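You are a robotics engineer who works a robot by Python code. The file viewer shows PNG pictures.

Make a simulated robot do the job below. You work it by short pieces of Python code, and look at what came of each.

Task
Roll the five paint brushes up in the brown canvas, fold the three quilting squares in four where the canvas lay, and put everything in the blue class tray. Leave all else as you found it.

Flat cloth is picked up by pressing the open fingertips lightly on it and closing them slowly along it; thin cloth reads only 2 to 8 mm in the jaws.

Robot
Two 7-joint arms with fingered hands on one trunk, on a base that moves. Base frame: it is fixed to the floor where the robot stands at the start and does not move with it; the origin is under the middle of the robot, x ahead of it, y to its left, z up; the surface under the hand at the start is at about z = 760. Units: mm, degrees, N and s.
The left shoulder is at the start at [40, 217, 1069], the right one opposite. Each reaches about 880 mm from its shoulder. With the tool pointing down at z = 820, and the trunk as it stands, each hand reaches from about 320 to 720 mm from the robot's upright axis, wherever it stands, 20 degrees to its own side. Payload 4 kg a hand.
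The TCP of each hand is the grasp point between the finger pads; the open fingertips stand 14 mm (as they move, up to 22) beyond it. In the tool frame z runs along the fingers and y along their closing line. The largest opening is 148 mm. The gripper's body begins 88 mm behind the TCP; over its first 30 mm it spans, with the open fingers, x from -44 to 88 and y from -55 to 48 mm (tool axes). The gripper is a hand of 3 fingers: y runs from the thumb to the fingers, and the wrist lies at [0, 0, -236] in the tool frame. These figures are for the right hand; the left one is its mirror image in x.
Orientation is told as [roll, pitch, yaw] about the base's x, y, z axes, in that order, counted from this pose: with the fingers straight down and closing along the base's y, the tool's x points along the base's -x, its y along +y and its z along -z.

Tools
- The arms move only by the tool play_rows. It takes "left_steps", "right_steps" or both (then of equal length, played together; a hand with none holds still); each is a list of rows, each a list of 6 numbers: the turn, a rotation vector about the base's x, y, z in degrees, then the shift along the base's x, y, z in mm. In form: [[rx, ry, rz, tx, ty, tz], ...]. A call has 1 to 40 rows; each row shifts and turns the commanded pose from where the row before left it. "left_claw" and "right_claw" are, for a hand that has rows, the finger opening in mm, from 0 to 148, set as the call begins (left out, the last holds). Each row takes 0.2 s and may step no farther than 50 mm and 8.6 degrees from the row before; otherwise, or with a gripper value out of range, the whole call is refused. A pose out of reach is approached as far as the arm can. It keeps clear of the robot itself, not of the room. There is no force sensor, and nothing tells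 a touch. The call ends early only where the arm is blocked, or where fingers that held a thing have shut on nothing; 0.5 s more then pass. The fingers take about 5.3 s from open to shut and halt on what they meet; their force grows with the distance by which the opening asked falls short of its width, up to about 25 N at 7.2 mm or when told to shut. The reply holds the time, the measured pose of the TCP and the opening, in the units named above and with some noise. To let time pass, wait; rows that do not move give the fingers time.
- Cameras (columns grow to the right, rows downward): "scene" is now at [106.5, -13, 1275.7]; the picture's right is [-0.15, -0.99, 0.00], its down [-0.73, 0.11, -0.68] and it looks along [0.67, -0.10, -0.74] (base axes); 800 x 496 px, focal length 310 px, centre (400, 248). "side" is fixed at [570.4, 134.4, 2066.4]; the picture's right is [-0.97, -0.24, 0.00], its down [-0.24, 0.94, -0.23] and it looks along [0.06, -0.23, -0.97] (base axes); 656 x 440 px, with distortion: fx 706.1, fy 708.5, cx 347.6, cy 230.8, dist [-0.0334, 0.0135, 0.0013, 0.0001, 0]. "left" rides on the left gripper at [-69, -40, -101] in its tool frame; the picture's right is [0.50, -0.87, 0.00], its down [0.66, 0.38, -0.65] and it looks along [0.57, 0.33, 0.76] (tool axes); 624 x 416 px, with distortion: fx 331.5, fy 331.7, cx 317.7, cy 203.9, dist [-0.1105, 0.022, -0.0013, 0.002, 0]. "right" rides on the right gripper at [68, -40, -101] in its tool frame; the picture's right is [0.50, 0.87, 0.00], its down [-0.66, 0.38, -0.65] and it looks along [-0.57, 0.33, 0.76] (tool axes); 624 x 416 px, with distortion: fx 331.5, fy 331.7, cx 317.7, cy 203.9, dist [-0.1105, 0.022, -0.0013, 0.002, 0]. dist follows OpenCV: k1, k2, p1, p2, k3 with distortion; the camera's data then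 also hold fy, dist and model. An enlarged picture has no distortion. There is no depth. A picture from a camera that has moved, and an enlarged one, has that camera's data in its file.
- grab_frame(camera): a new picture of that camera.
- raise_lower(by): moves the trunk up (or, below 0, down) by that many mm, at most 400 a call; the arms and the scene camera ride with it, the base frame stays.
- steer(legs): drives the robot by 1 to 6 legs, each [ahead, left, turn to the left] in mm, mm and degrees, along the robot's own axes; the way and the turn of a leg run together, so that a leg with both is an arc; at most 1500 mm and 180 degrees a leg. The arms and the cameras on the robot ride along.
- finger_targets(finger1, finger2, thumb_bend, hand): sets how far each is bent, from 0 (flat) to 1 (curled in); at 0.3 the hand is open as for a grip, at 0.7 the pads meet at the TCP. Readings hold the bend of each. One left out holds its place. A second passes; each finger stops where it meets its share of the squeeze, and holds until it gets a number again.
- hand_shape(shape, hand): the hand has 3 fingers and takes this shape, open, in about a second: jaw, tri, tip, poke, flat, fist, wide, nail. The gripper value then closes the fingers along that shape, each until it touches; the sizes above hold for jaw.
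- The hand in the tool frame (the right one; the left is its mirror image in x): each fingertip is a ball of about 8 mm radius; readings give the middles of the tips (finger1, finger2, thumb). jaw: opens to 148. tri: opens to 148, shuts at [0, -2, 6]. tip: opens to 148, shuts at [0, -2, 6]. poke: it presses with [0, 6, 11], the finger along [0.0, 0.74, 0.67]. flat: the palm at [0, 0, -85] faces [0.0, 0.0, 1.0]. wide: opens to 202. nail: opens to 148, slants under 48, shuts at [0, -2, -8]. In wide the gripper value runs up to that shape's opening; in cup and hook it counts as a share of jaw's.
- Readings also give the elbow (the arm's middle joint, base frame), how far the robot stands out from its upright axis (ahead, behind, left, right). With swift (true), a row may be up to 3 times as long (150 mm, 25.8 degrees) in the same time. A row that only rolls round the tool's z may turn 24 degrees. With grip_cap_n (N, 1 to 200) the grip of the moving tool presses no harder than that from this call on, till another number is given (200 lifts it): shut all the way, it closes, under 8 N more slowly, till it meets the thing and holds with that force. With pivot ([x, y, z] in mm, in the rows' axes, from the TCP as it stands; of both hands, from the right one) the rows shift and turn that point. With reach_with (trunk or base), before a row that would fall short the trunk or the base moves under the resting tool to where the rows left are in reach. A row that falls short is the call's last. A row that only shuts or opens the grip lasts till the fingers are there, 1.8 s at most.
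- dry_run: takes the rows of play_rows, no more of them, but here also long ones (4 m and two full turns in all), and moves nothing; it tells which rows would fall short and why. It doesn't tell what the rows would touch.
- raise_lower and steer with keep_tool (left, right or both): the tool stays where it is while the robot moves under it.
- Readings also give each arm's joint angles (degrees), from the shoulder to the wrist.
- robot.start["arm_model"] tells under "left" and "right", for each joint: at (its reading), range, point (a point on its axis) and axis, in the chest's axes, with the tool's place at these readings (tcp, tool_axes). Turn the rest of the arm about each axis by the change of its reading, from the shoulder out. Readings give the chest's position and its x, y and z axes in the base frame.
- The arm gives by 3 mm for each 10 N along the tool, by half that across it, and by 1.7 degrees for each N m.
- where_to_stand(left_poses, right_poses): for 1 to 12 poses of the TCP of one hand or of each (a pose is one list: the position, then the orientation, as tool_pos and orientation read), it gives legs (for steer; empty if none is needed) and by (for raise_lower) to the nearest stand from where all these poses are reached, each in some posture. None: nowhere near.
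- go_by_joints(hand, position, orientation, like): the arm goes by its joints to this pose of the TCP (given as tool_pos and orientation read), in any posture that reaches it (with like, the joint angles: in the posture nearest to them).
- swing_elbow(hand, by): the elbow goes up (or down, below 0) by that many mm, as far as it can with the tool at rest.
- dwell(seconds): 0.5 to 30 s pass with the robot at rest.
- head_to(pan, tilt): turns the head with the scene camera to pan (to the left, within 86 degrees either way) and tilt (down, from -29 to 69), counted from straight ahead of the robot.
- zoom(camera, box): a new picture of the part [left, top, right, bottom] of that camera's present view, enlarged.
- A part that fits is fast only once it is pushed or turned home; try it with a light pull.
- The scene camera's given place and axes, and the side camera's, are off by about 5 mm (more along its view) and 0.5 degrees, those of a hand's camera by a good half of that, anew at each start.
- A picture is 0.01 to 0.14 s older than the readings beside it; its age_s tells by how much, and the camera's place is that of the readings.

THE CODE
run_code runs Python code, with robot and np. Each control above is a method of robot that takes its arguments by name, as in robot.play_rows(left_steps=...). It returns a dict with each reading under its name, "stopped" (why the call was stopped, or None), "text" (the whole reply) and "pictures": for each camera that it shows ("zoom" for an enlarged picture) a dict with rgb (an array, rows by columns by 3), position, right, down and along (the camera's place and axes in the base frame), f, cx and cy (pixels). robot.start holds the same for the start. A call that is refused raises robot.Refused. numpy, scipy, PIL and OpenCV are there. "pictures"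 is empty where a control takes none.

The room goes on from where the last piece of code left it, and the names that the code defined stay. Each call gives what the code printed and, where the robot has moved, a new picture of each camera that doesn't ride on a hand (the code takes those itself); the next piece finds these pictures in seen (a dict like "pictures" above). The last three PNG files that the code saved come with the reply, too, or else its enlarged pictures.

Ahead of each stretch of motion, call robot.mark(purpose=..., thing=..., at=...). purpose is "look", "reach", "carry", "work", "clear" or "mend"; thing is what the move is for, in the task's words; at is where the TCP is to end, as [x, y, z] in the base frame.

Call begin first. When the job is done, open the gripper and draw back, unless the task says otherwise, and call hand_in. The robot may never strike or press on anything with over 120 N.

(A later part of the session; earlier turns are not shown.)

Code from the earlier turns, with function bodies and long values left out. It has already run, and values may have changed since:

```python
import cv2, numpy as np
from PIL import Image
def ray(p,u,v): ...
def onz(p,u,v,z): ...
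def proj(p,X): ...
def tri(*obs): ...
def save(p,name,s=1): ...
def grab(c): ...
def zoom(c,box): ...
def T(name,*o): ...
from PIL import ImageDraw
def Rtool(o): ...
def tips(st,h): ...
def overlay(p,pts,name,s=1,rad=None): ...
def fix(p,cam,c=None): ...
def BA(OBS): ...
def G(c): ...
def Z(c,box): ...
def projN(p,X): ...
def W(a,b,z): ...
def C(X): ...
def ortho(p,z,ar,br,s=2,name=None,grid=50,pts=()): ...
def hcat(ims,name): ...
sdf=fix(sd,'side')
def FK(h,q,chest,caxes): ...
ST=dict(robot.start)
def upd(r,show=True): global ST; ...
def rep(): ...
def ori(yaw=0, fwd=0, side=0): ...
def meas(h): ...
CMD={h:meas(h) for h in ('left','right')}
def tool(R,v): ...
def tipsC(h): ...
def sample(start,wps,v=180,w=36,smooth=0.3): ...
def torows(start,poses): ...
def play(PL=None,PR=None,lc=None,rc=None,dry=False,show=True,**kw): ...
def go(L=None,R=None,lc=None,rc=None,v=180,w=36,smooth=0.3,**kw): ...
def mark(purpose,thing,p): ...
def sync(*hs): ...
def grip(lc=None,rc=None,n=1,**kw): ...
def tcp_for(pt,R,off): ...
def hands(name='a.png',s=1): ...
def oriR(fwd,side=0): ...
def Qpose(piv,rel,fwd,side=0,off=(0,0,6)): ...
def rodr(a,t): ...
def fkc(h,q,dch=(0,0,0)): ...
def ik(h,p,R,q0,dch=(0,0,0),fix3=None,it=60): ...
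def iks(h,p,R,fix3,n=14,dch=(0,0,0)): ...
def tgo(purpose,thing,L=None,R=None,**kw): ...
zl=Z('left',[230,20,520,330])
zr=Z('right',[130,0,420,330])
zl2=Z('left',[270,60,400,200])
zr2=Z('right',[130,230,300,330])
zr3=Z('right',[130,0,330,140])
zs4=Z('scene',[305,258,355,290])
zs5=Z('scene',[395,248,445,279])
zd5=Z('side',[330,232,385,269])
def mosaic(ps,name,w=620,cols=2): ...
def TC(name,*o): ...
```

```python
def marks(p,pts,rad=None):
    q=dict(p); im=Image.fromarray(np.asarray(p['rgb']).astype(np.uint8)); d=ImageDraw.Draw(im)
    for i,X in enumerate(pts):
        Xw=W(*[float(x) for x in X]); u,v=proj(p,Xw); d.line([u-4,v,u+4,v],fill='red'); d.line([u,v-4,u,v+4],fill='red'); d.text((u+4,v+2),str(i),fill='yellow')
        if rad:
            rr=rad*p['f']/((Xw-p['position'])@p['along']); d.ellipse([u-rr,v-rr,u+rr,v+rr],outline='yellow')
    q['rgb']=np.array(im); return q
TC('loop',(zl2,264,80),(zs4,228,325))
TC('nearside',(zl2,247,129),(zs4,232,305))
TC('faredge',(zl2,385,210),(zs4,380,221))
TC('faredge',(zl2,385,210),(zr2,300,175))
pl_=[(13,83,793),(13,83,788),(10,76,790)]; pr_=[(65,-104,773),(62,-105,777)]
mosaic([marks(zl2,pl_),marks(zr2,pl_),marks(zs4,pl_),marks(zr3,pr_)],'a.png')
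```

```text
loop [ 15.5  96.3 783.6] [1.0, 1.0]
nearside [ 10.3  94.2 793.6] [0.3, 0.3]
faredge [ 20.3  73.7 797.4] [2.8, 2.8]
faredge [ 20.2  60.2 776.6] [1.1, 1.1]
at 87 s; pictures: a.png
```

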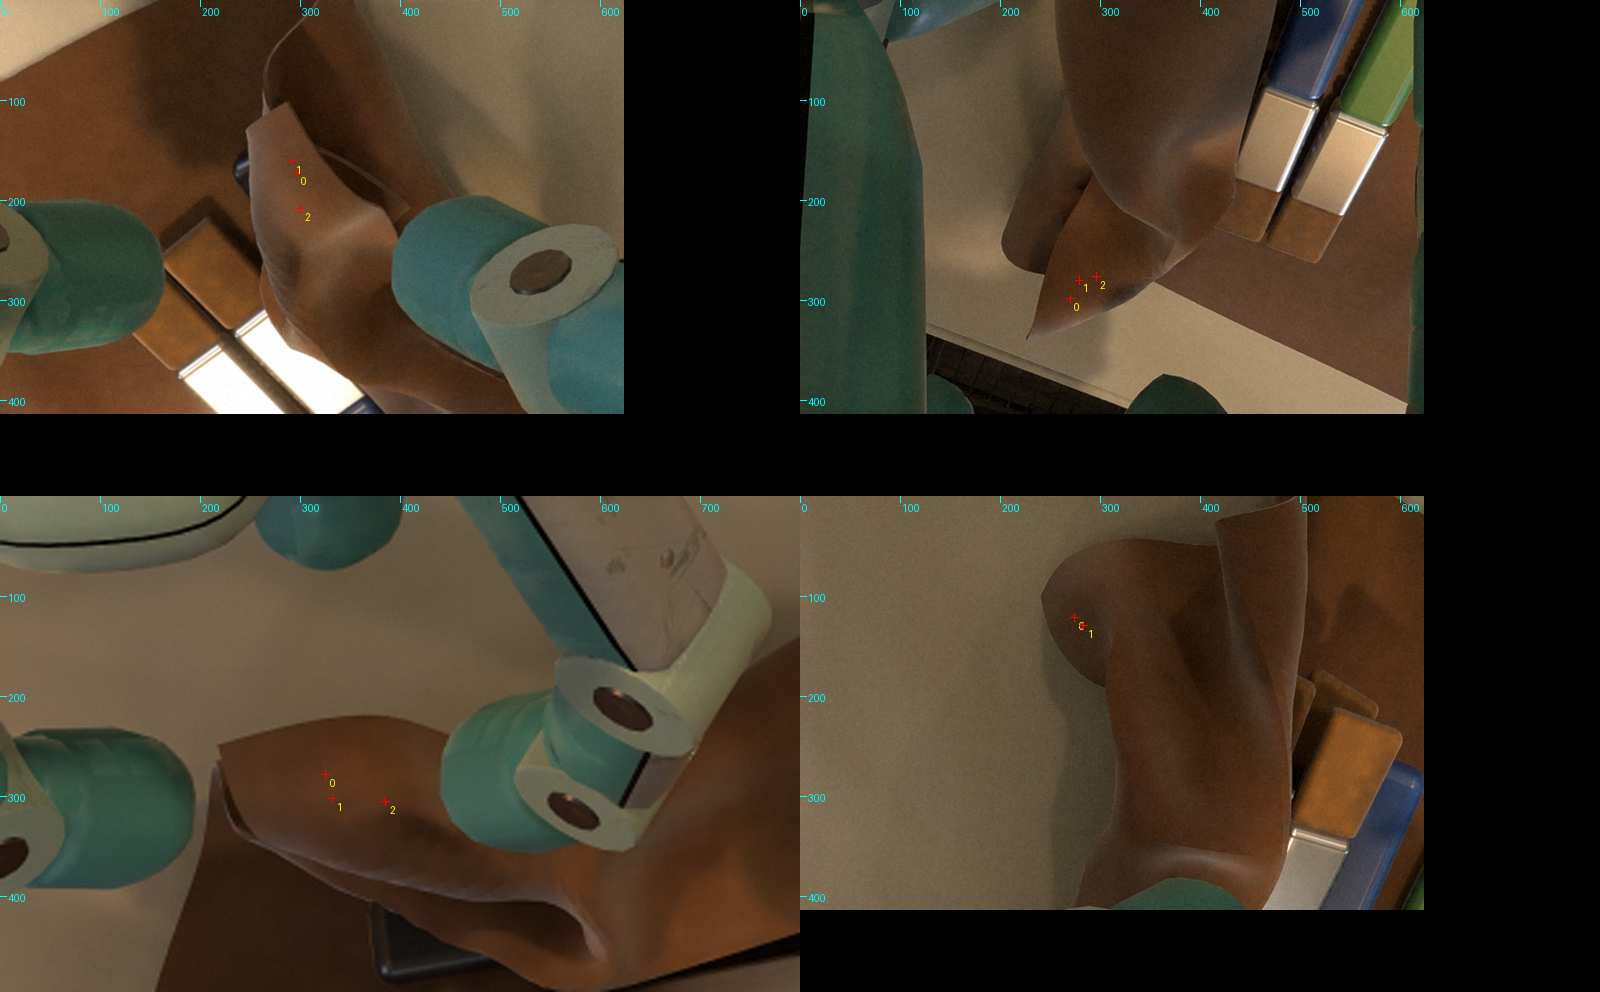

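```python
def Qp(q,R,back=0): return (np.array(q,float)-tool(R,(0,0,6+back)),R)
sync()
RL=oriR(0,-15); RR=oriR(-8,0)
qL=(13,84,792.5); qR=(67,-104,772)
tgo('mend','brown canvas',[Qp(qL,RL,24)+(50,),Qp(qL,RL)+(30,)],[Qp(qR,RR,42)+(90,),Qp(qR,RR,10)+(60,),Qp(qR,RR)+(25,)],lc=31,rc=30)
mosaic([Z('left',[200,70,440,260]),Z('right',[200,70,440,260])],'a.png'); save(Z('scene',[295,235,450,320]),'b.png')
```

```text
left [ 12.9  86.2 797.6] err [-0.2  0.6 -0.7] [ 0.1 -0.1 -0.1] grip 30.2 tipz [787.  796.6 792.3] q [  88   33  -95  102 -111   84   41] elb [-118.  393. 1057.]
right [  68.2 -104.4  778. ] err [ 0.3 -0.4  0.1] [ 0.1 -0.   0.2] grip 29.6 tipz [773.2 774.5 768.5] q [  93   20 -106   75 -106   96   26] elb [ -86. -309. 1078.]
at 90 s; pictures: scene, side, a.png, b.png
```

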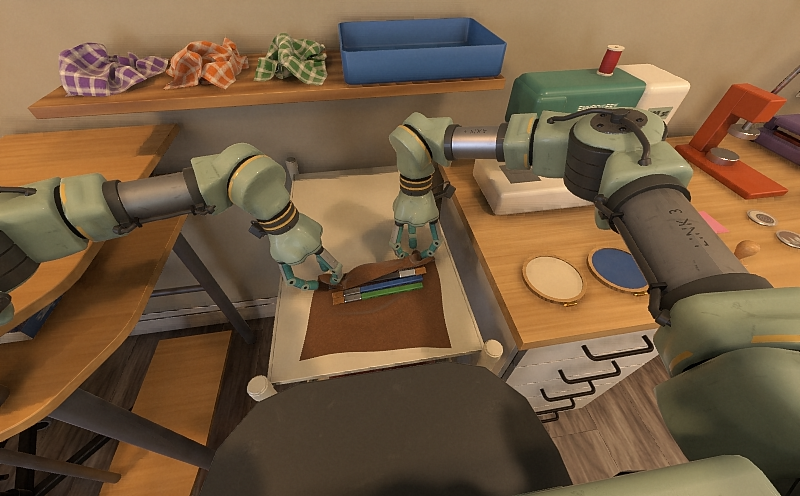

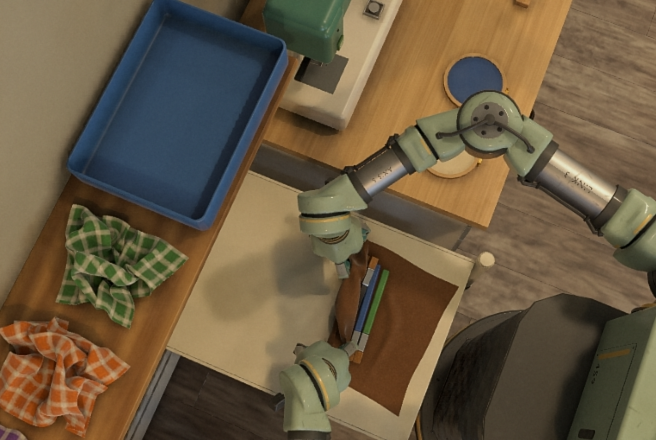

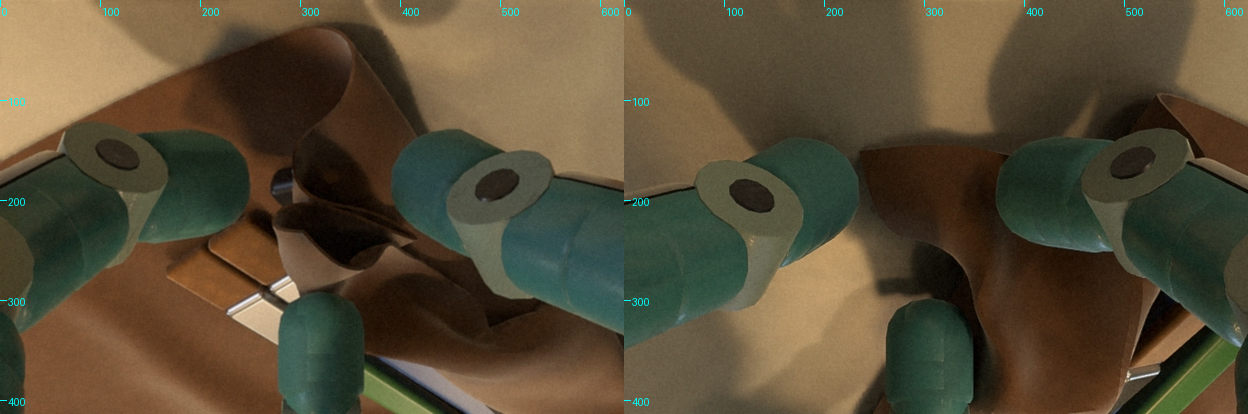

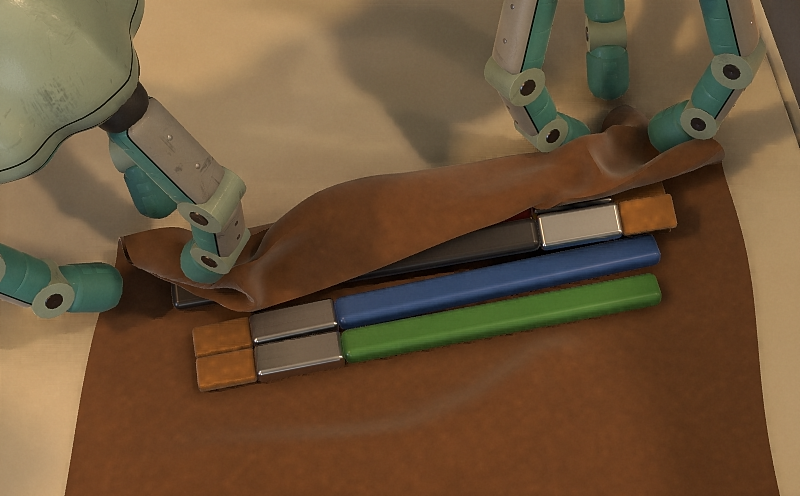

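```python
pL=CMD['left'][0];pR=CMD['right'][0]
mark('mend','brown canvas',pR)
go(L=[(pL+[0,-1,-1],None,3),('wait',0.8)],R=[(pR+[-3,0,0],None,4),('wait',0.5)],lc=0,rc=0,smooth=0.05)
mosaic([Z('left',[200,70,440,260]),Z('right',[200,70,440,260])],'a.png'); save(Z('scene',[295,235,450,320]),'b.png')
```

```text
left [ 12.7  85.2 797.2] err [-0.3  0.7 -0.1] [ 0.1 -0.1  0. ] grip 0.0 tipz [794.  792.3 789.6] q [  88   33  -95  102 -111   84   41] elb [-118.  392. 1057.]
right [  66.1 -104.2  777.5] err [ 1.3 -0.2 -0.4] [ 0.1 -0.   0.2] grip 0.0 tipz [771.2 769.3 770.3] q [  93   20 -106   76 -106   96   27] elb [ -85. -311. 1078.]
at 94 s; pictures: scene, side, a.png, b.png
```

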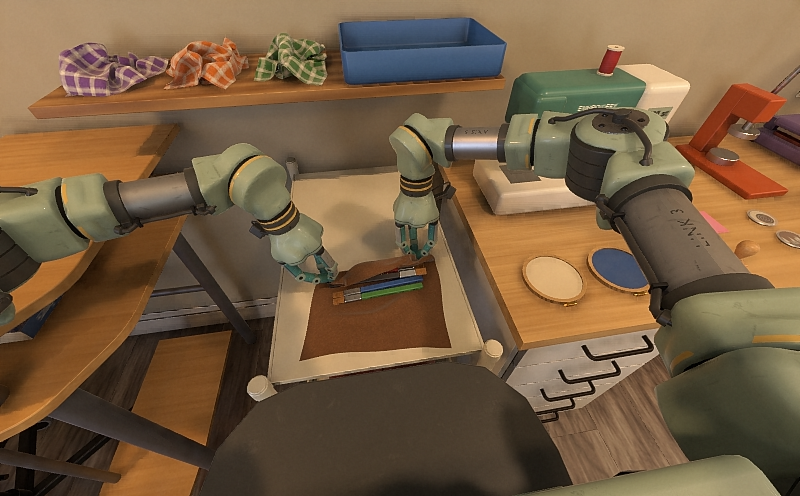

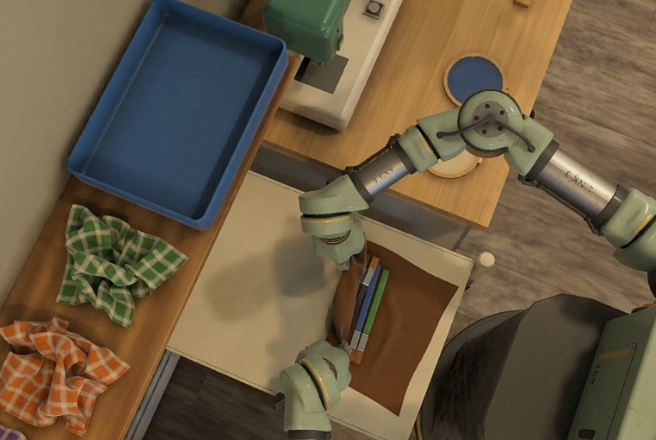

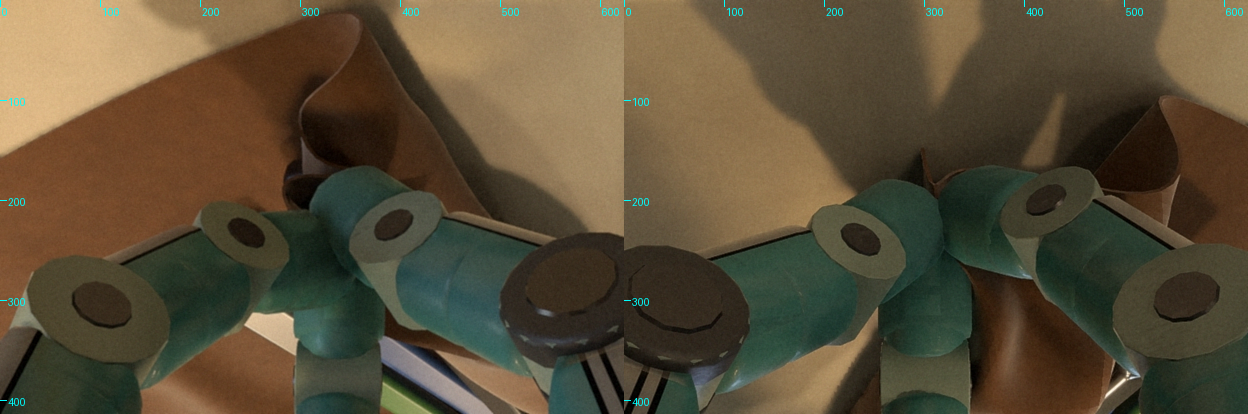

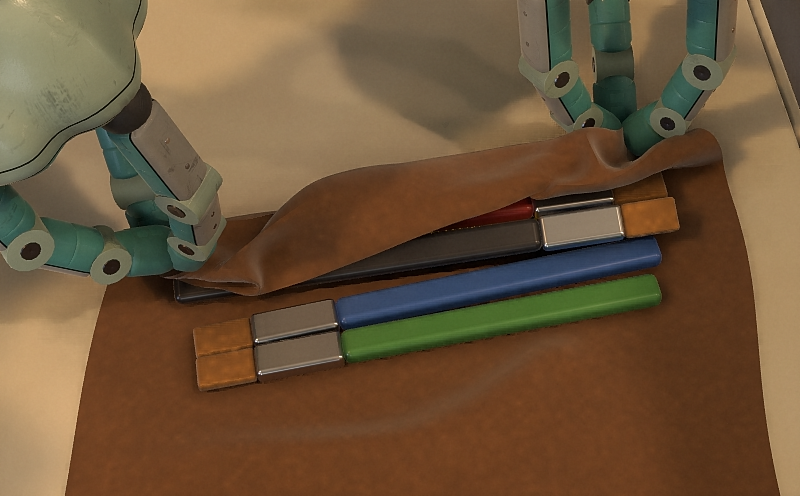

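```python
tgo('mend','brown canvas',[Qp((20,95,822),oriR(0,-10))],[Qp((52,-116,808),oriR(-3,0))],v=35)
mosaic([Z('left',[200,70,440,260]),Z('right',[200,70,440,260])],'a.png'); save(Z('scene',[295,225,450,320]),'b.png')
```

```text
left [ 20.3  96.7 827.3] err [ 0.3  0.6 -0.6] [ 0.2 -0.1  0. ] grip 0.0 tipz [824.4 821.1 819.6] q [  94   31  -97  100 -110   90   39] elb [-113.  383. 1088.]
right [  53.2 -116.6  813.9] err [ 0.9 -0.6 -0.1] [0.1 0.2 0.2] grip 0.0 tipz [805.8 805.3 807.1] q [  97   25 -105   87 -109   96   34] elb [ -98. -342. 1105.]
at 98 s; pictures: scene, side, a.png, b.png
```

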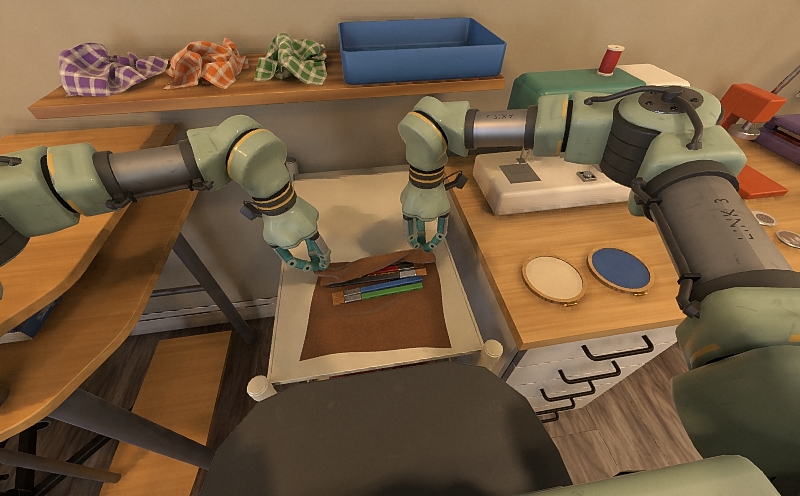

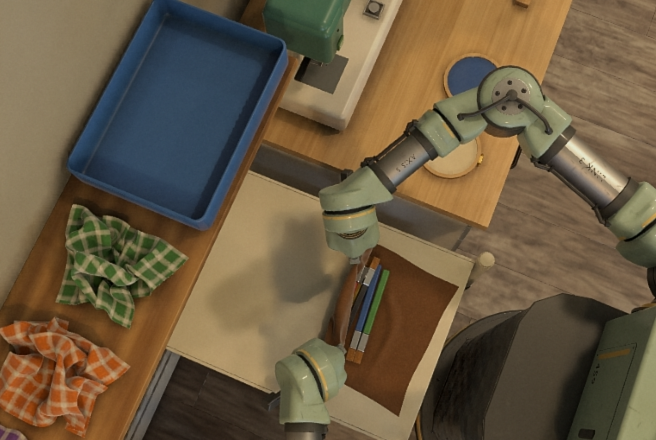

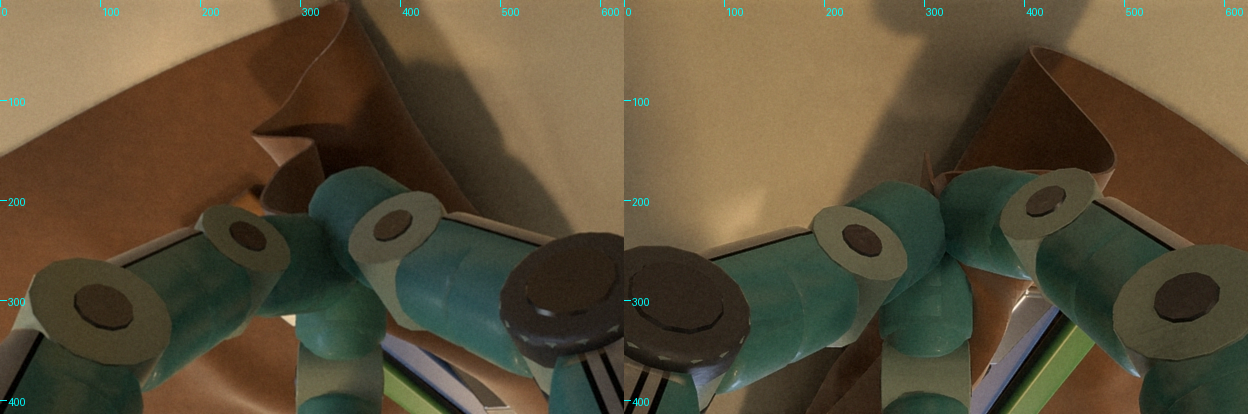

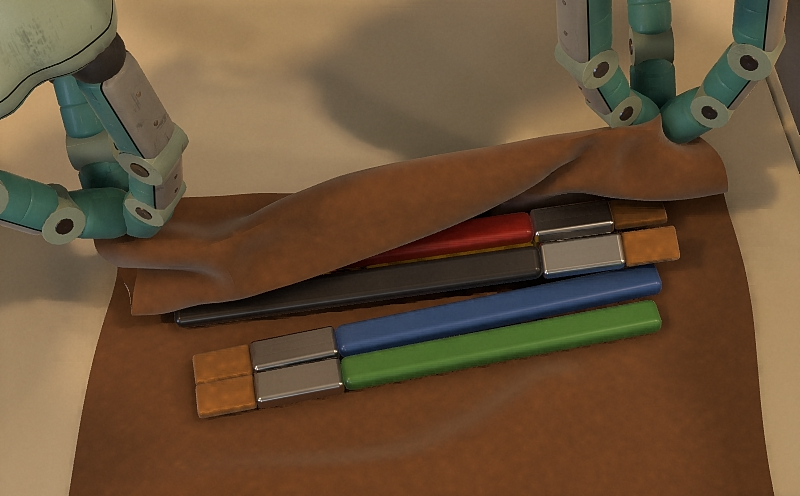

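```python
tgo('mend','brown canvas',[Qp((28,99,846),oriR(5,-12))],[Qp((38,-128,846),oriR(5,12))],v=35)
mosaic([G('left'),G('right')],'a.png'); save(Z('scene',[285,205,460,320]),'b.png')
```

```text
left [ 27.4 100.2 851.6] err [-0.2 -0.1 -0.2] [-0.   0.1  0.1] grip 0.0 tipz [848.7 846.  844.5] q [  96   34  -95  104 -112   88   40] elb [-123.  399. 1096.]
right [  38.5 -130.1  851.1] err [ 1.1 -0.9 -0.7] [-0.2  0.1 -0.1] grip 0.0 tipz [840.9 844.3 845.1] q [  97   38  -98  103 -110   86   42] elb [-134. -415. 1103.]
at 103 s; pictures: scene, side, a.png, b.png
```

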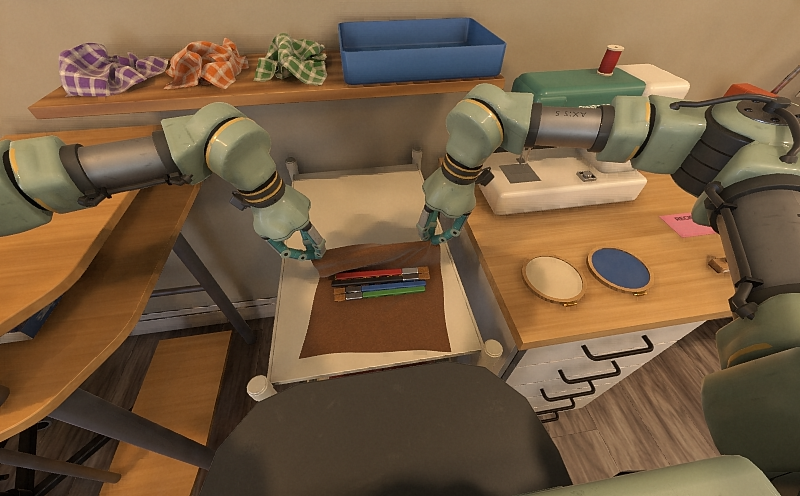

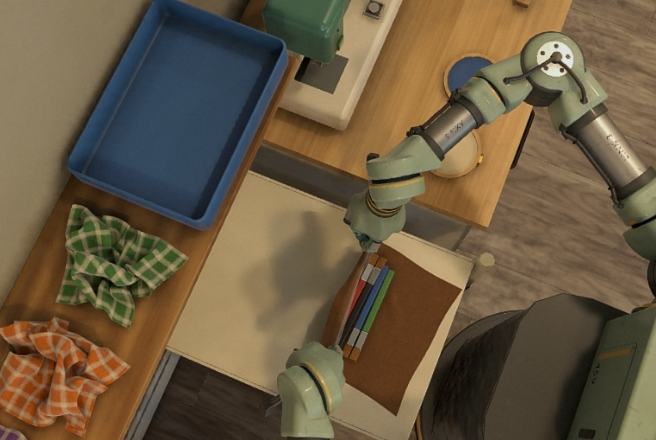

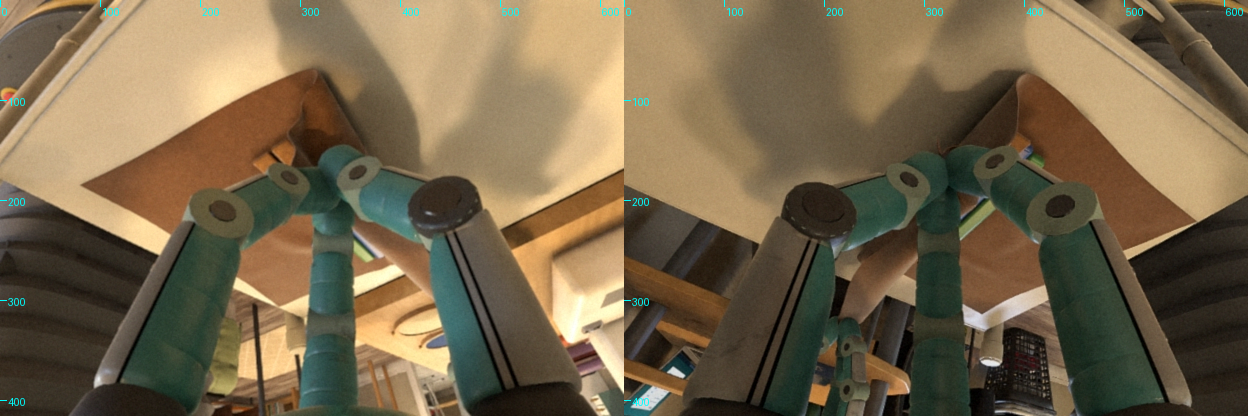

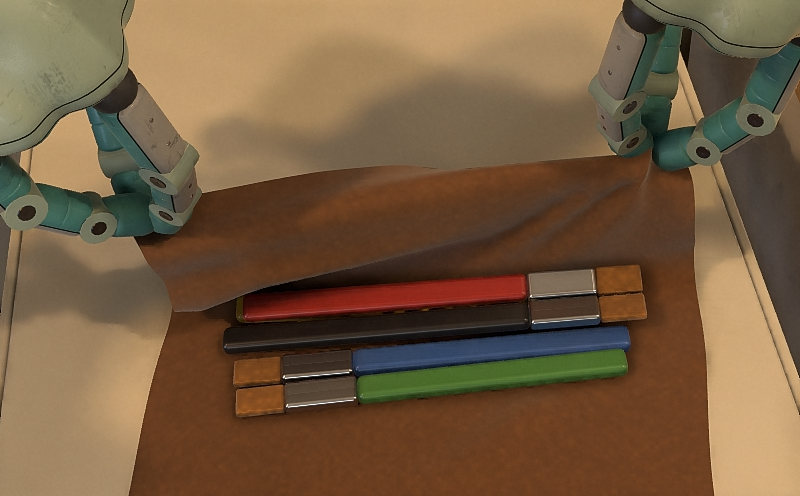

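```python
def both(z,ar,br,s,name,grid=20,pts=()):
    ims=[]
    for cam,base in (('scene',G('scene')),('side',G('side'))):
        cs=np.array([proj(base,W(float(a),float(b),float(z))) for a in ar for b in br]); H,Wd=base['rgb'].shape[:2]
        box=[max(0,cs[:,0].min()-2),max(0,cs[:,1].min()-2),min(Wd,cs[:,0].max()+2),min(H,cs[:,1].max()+2)]
        ims.append(ortho(Z(cam,[int(x) for x in box]),z,ar,br,s,grid=grid,pts=pts))
    hcat(ims,name)
both(766,(-175,80),(-170,160),2.2,'c.png')
mosaic([Z('left',[220,50,440,260]),Z('right',[130,60,450,340])],'a.png'); print(ST['left_fingertips'],ST['right_fingertips'])
```

```text
[[2.8, 2.4, 3.4], [12.5, 0.7, 8.4], [-0.3, -6.5, 7.8]] [[7.6, 5.9, 8.4], [-5.8, 2.5, 8.0], [0.5, -5.2, 6.5]]
at 108 s; pictures: c.png, a.png
```

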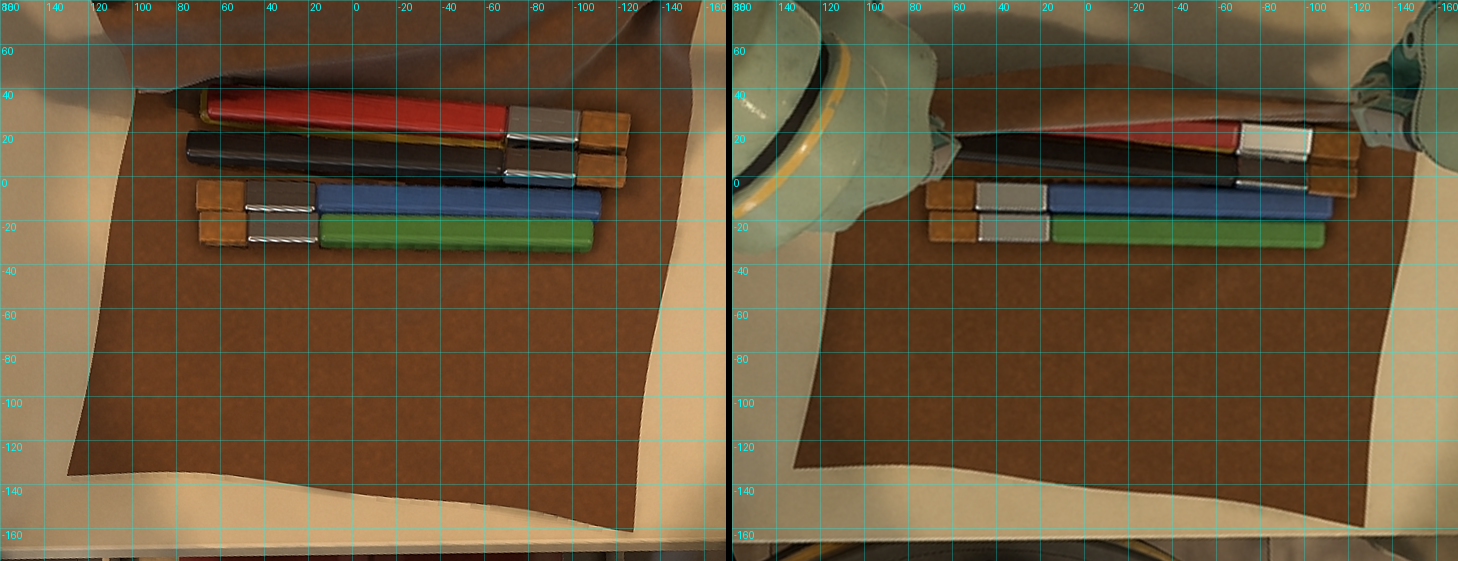

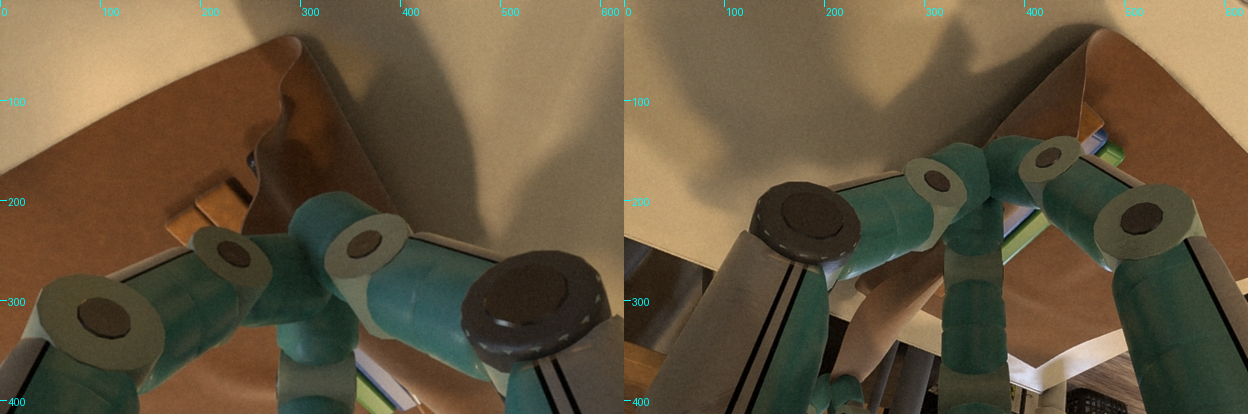

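```python
L=[Qp(q,oriR(f,-14)) for q,f in [((0,96,853),12),((-26,94,836),22),((-40,93,804),28),((-42,93,780),28)]]
Rr=[Qp(q,oriR(f,14)) for q,f in [((10,-133,843),12),((-18,-135,828),22),((-34,-136,800),28),((-38,-136,779),28)]]
tgo('work','brown canvas',L,Rr,v=45)
both(772,(-175,80),(-170,160),2.2,'c.png')
mosaic([G('left'),G('right')],'a.png'); save(Z('scene',[285,235,470,350]),'b.png')
```

```text
left [-44.6  94.6 784.8] err [ 0.   0.  -0.3] [-0.1  0.1  0.2] grip 0.0 tipz [782.  780.2 781.1] q [  85   40 -103  137 -160   85   74] elb [-144.  432. 1035.]
right [ -39.8 -138.4  784. ] err [ 1.  -1.1 -0.1] [-0.   0.1 -0.1] grip 0.0 tipz [774.1 777.5 783.2] q [  87   47 -106  138 -159   82   76] elb [-171. -463. 1046.]
at 115 s; pictures: scene, side, c.png, a.png, b.png
```

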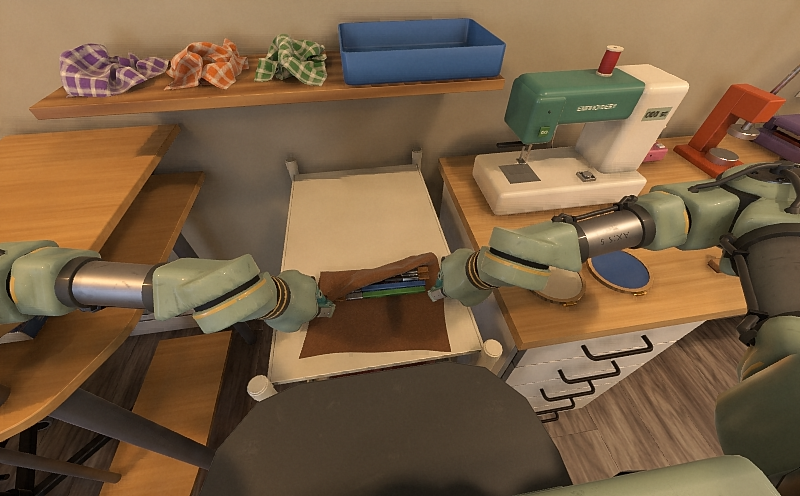

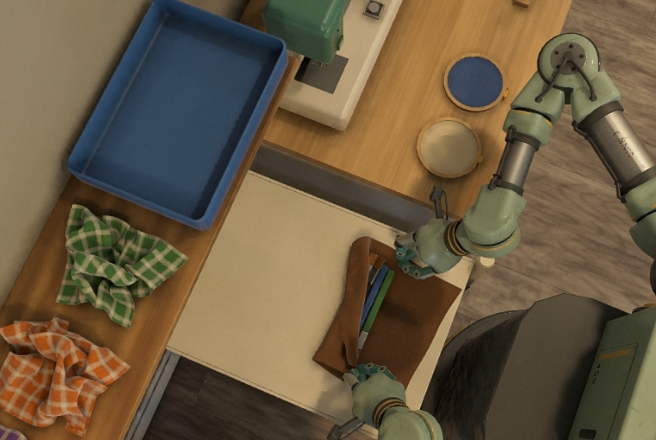

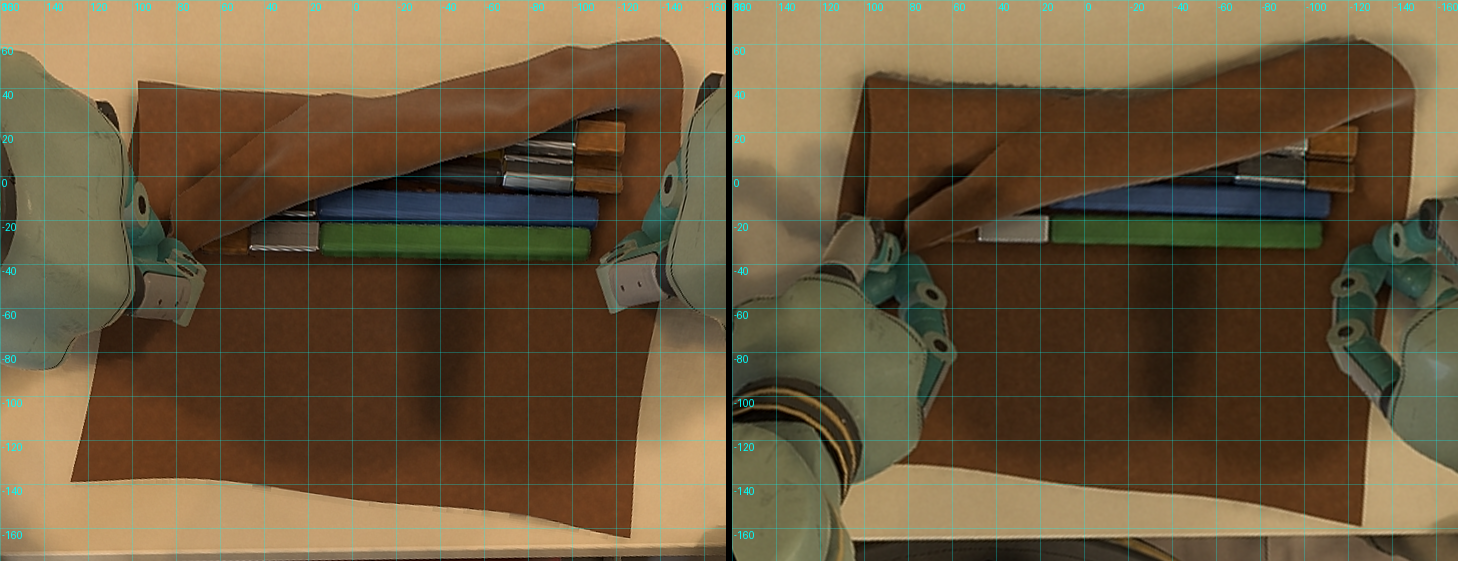

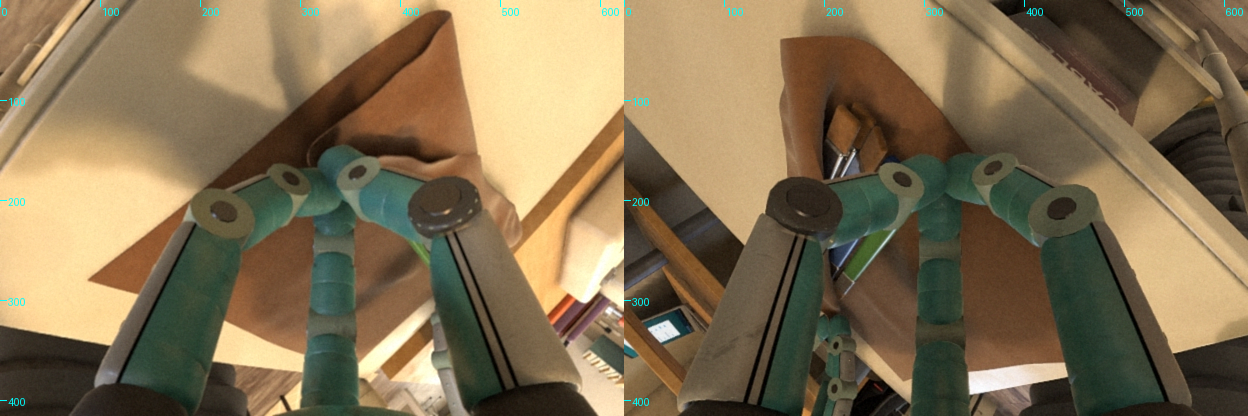

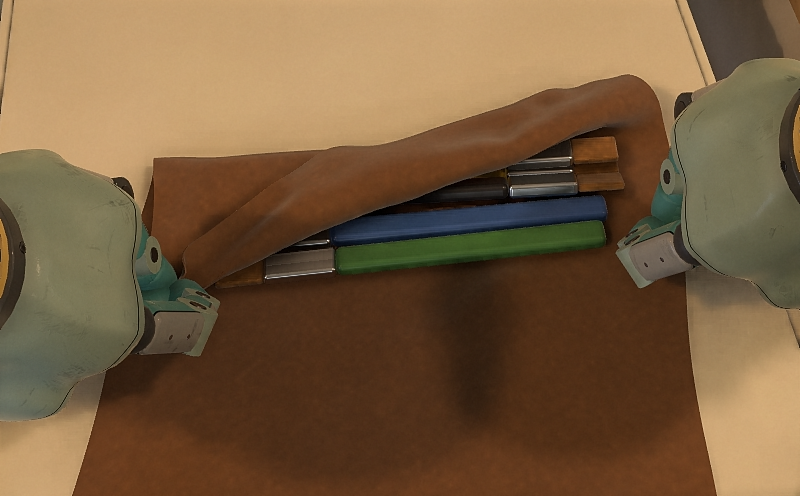

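```python
tgo('mend','brown canvas',None,[Qp((-25,-134,810),oriR(20,10)),Qp((62,-112,822),oriR(-5,0))],v=90,rc=44)
zr=Z('right',[130,20,470,330]); zs4=Z('scene',[375,235,455,290]); zd5=Z('side',[325,225,400,300])
save(zr,'a.png',1.5); mosaic([zs4,zd5],'b.png')
```

```text
right [  63.1 -112.5  828. ] err [ 0.6 -0.5  0. ] [-0.   0.   0.3] grip 42.8 tipz [823.8 823.5 819. ] q [  98   23 -105   82 -107   99   29] elb [ -94. -330. 1111.]
at 117 s; pictures: scene, side, a.png, b.png
```

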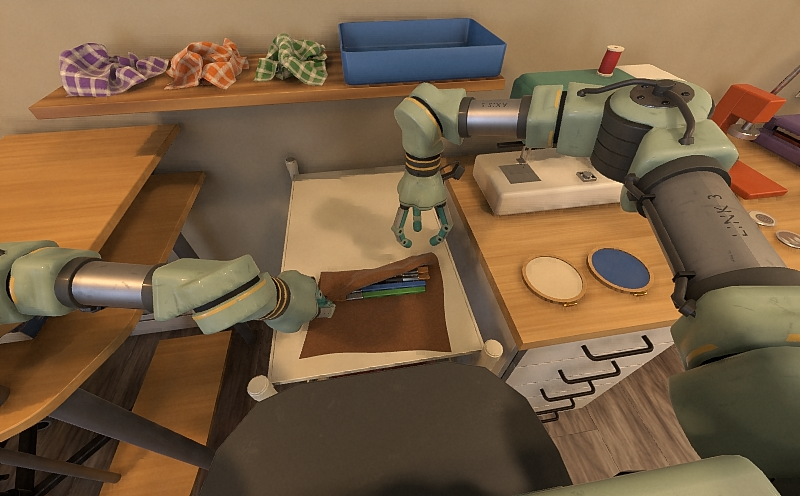

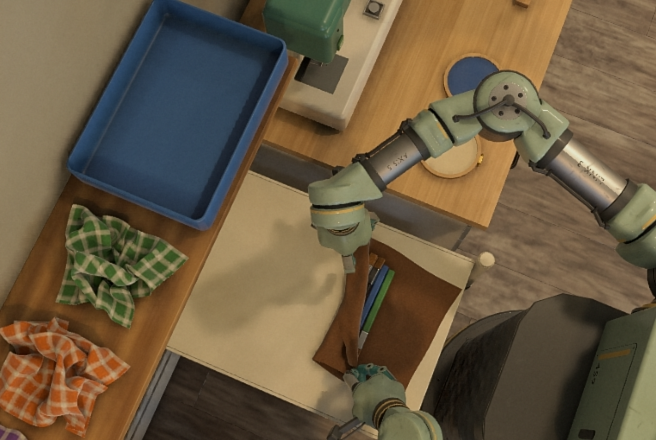

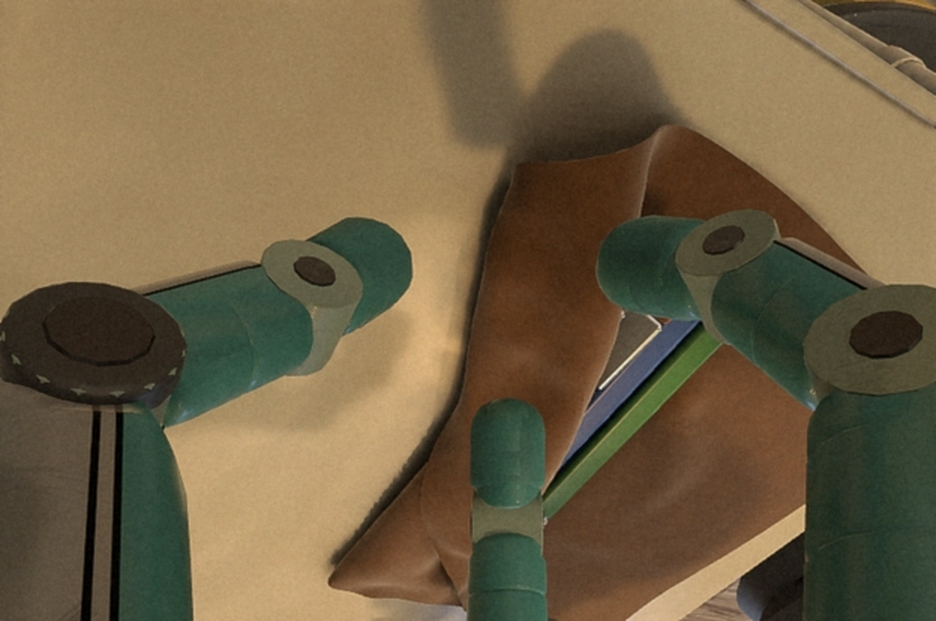

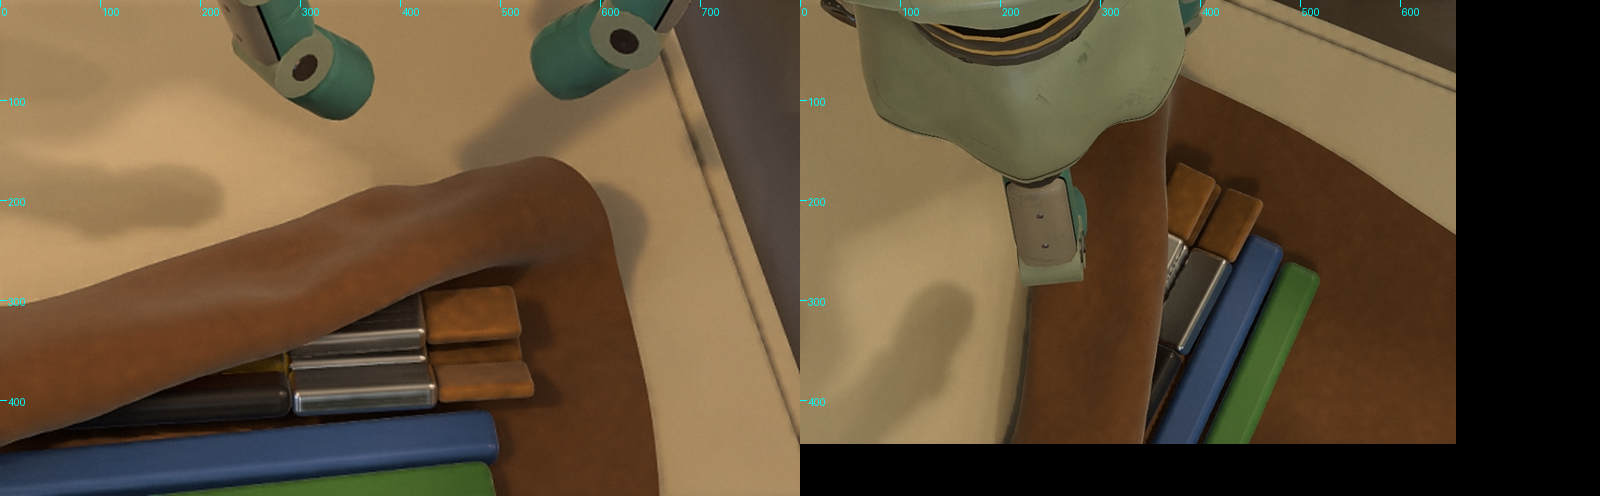

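```python
zr=Z('right',[260,60,420,170]); save(zr,'a.png',1.5)
def epi(p1,u,v,zs_):
    return [C(onz(p1,u,v,z)) for z in zs_]
zl=Z('left',[400,120,560,270]); save(zl,'b.png',1.3)
print(zr['rgb'].shape)
```

```text
(414, 624, 3)
at 117 s; pictures: a.png, b.png
```

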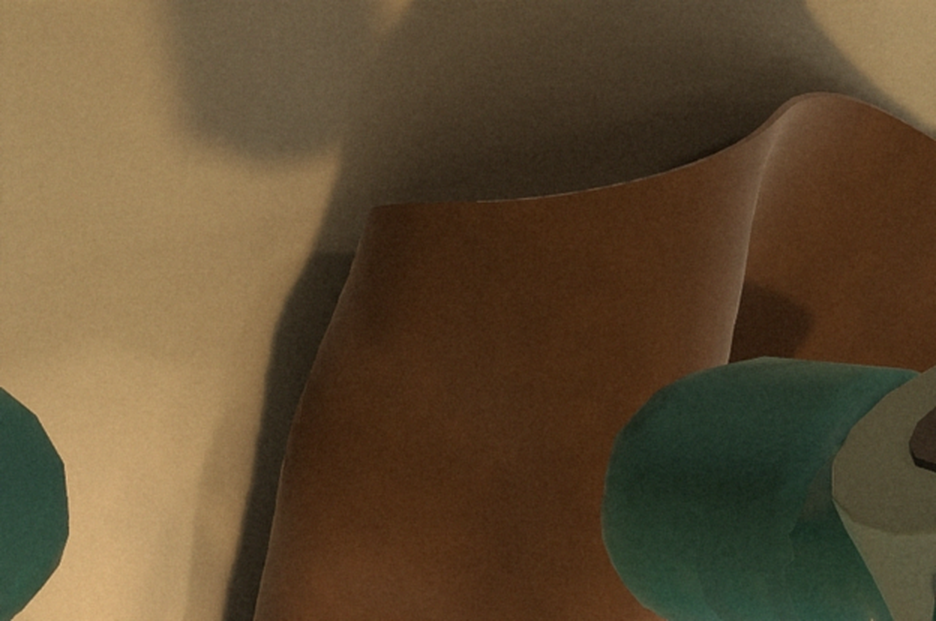

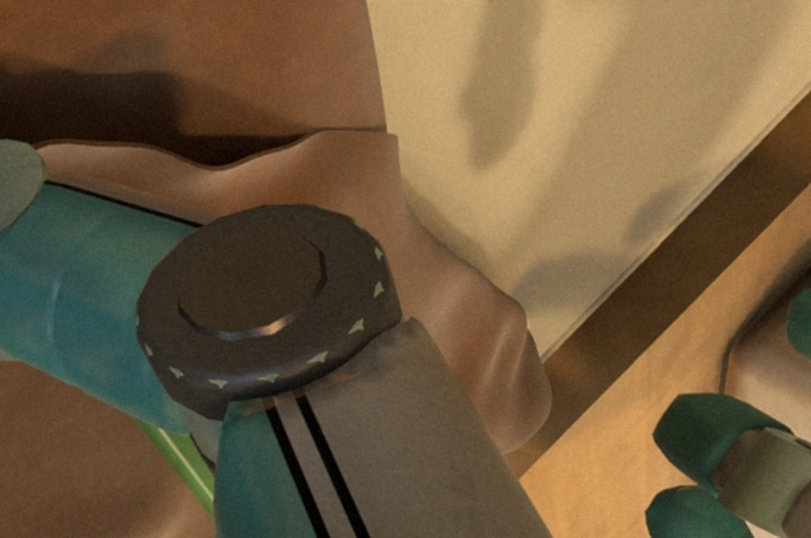

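```python
for z in (762,768,774,780,790,800): 
    X=onz(zr,372/1.5,207/1.5,z); Y=onz(zr,800/1.5,95/1.5,z)
    print(z,C(X),'left',proj(zl,X)*1.3,'side@772',C(onz(sdf,*proj(sdf,X),772)),'| ridge',C(Y),proj(zl,Y)*1.3,proj(zs4,Y))
```

```text
762 [  60.9 -121.9  762. ] left [483.4 307.3] side@772 [  60.1 -119.8  772. ] | ridge [  30.5 -148.3  762. ] [415.6 425.1] [603.3 279.8]
768 [  62.7 -124.1  768. ] left [509.5 318.1] side@772 [  62.4 -123.3  772. ] | ridge [  33.5 -149.5  768. ] [442. 432.] [607.8 253.6]
774 [  64.5 -126.3  774. ] left [536.1 329.1] side@772 [  64.7 -126.7  772. ] | ridge [  36.4 -150.7  774. ] [468.8 439. ] [612.3 227.2]
780 [  66.3 -128.5  780. ] left [563.1 340.2] side@772 [  67.  -130.2  772. ] | ridge [  39.3 -152.   780. ] [496.3 446.2] [616.9 200.7]
790 [  69.3 -132.2  790. ] left [609.2 359.3] side@772 [  70.9 -136.1  772. ] | ridge [  44.2 -154.   790. ] [543.3 458.6] [624.6 156. ]
800 [  72.3 -135.9  800. ] left [656.6 378.9] side@772 [  74.8 -142.1  772. ] | ridge [  49.1 -156.1  800. ] [592.1 471.4] [632.4 110.8]
at 117 s; pictures: none, as the robot has not moved
```

```python
sync('right')
R_=oriR(0,0)
tgo('mend','brown canvas',None,[Qp((56,-123,802),R_)+(40,),Qp((62,-123,783),R_)+(22,),Qp((79,-123,771),R_)+(20,)],rc=34)
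zr=Z('right',[170,20,470,300]); zs4=Z('scene',[375,235,455,290]); save(zr,'a.png',1.4); save(zs4,'b.png')
```

```text
right [  79.8 -123.3  776.8] err [ 0.8 -0.3 -0.2] [-0.2  0.3  0.3] grip 33.1 tipz [771.3 770.2 770.4] q [  93   24 -106   82 -112   91   33] elb [ -94. -336. 1079.]
at 121 s; pictures: scene, side, a.png, b.png
```

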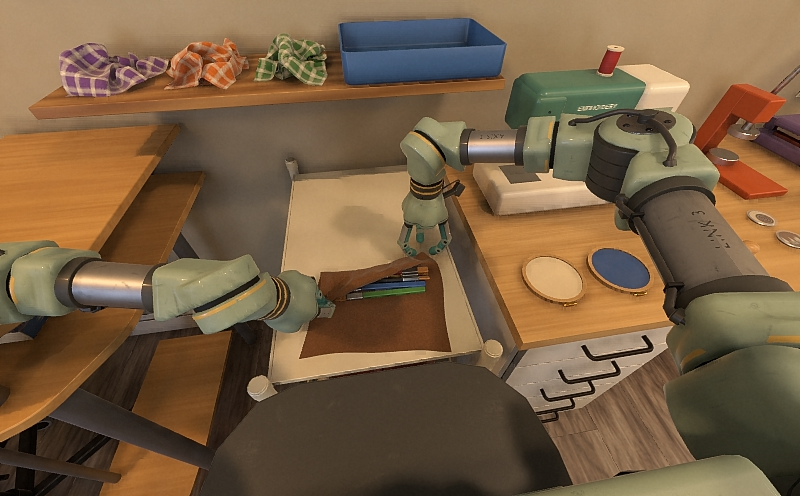

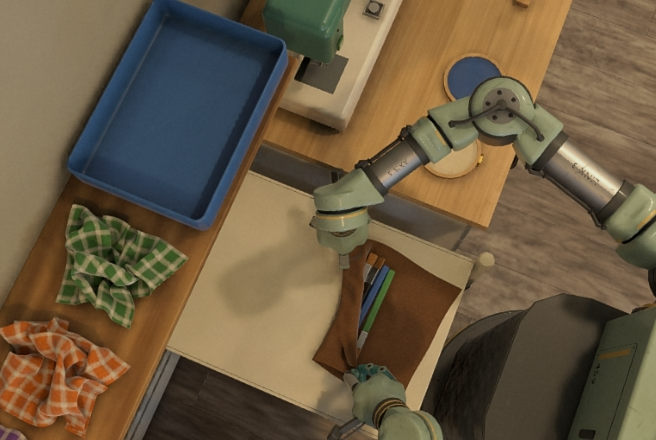

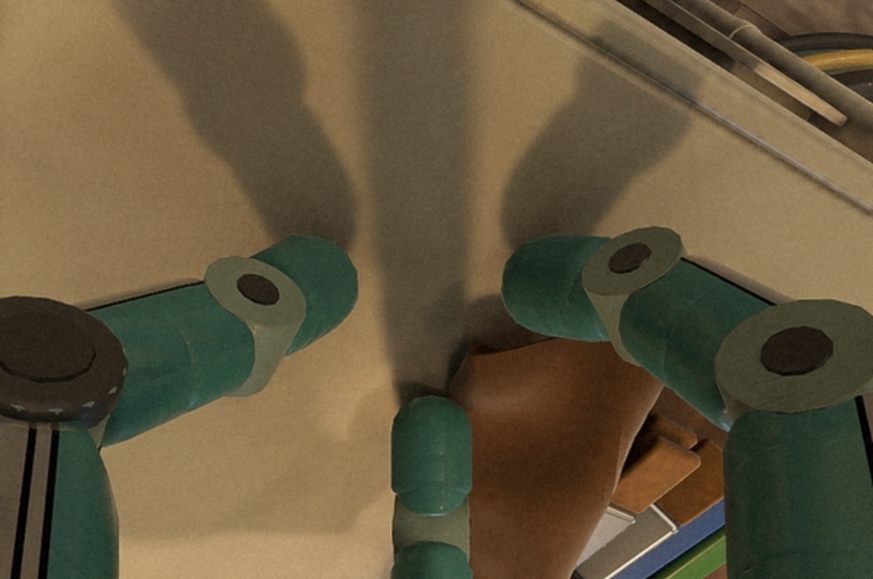

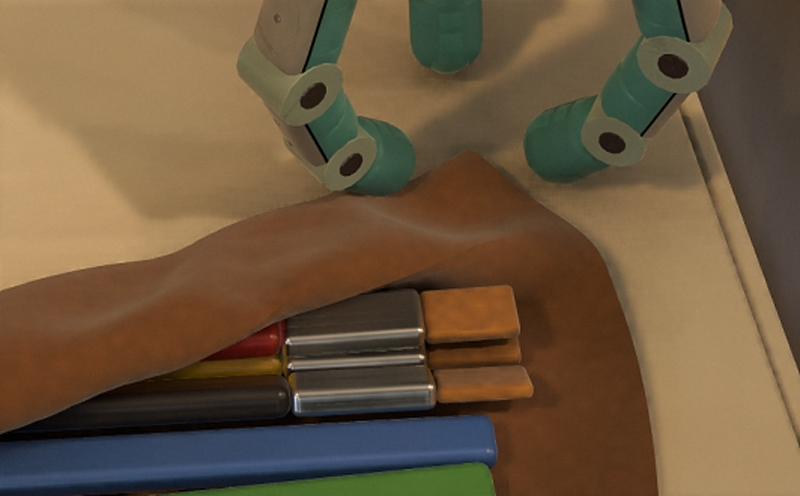

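```python
zr=Z('right',[290,150,400,230]); zs4=Z('scene',[400,244,440,269]); zl=Z('left',[440,140,540,260])
mosaic([zr,zl],'a.png'); save(zs4,'b.png')
both(764,(-175,110),(-170,160),2.2,'c.png')
```

```text
at 123 s; pictures: a.png, b.png, c.png
```

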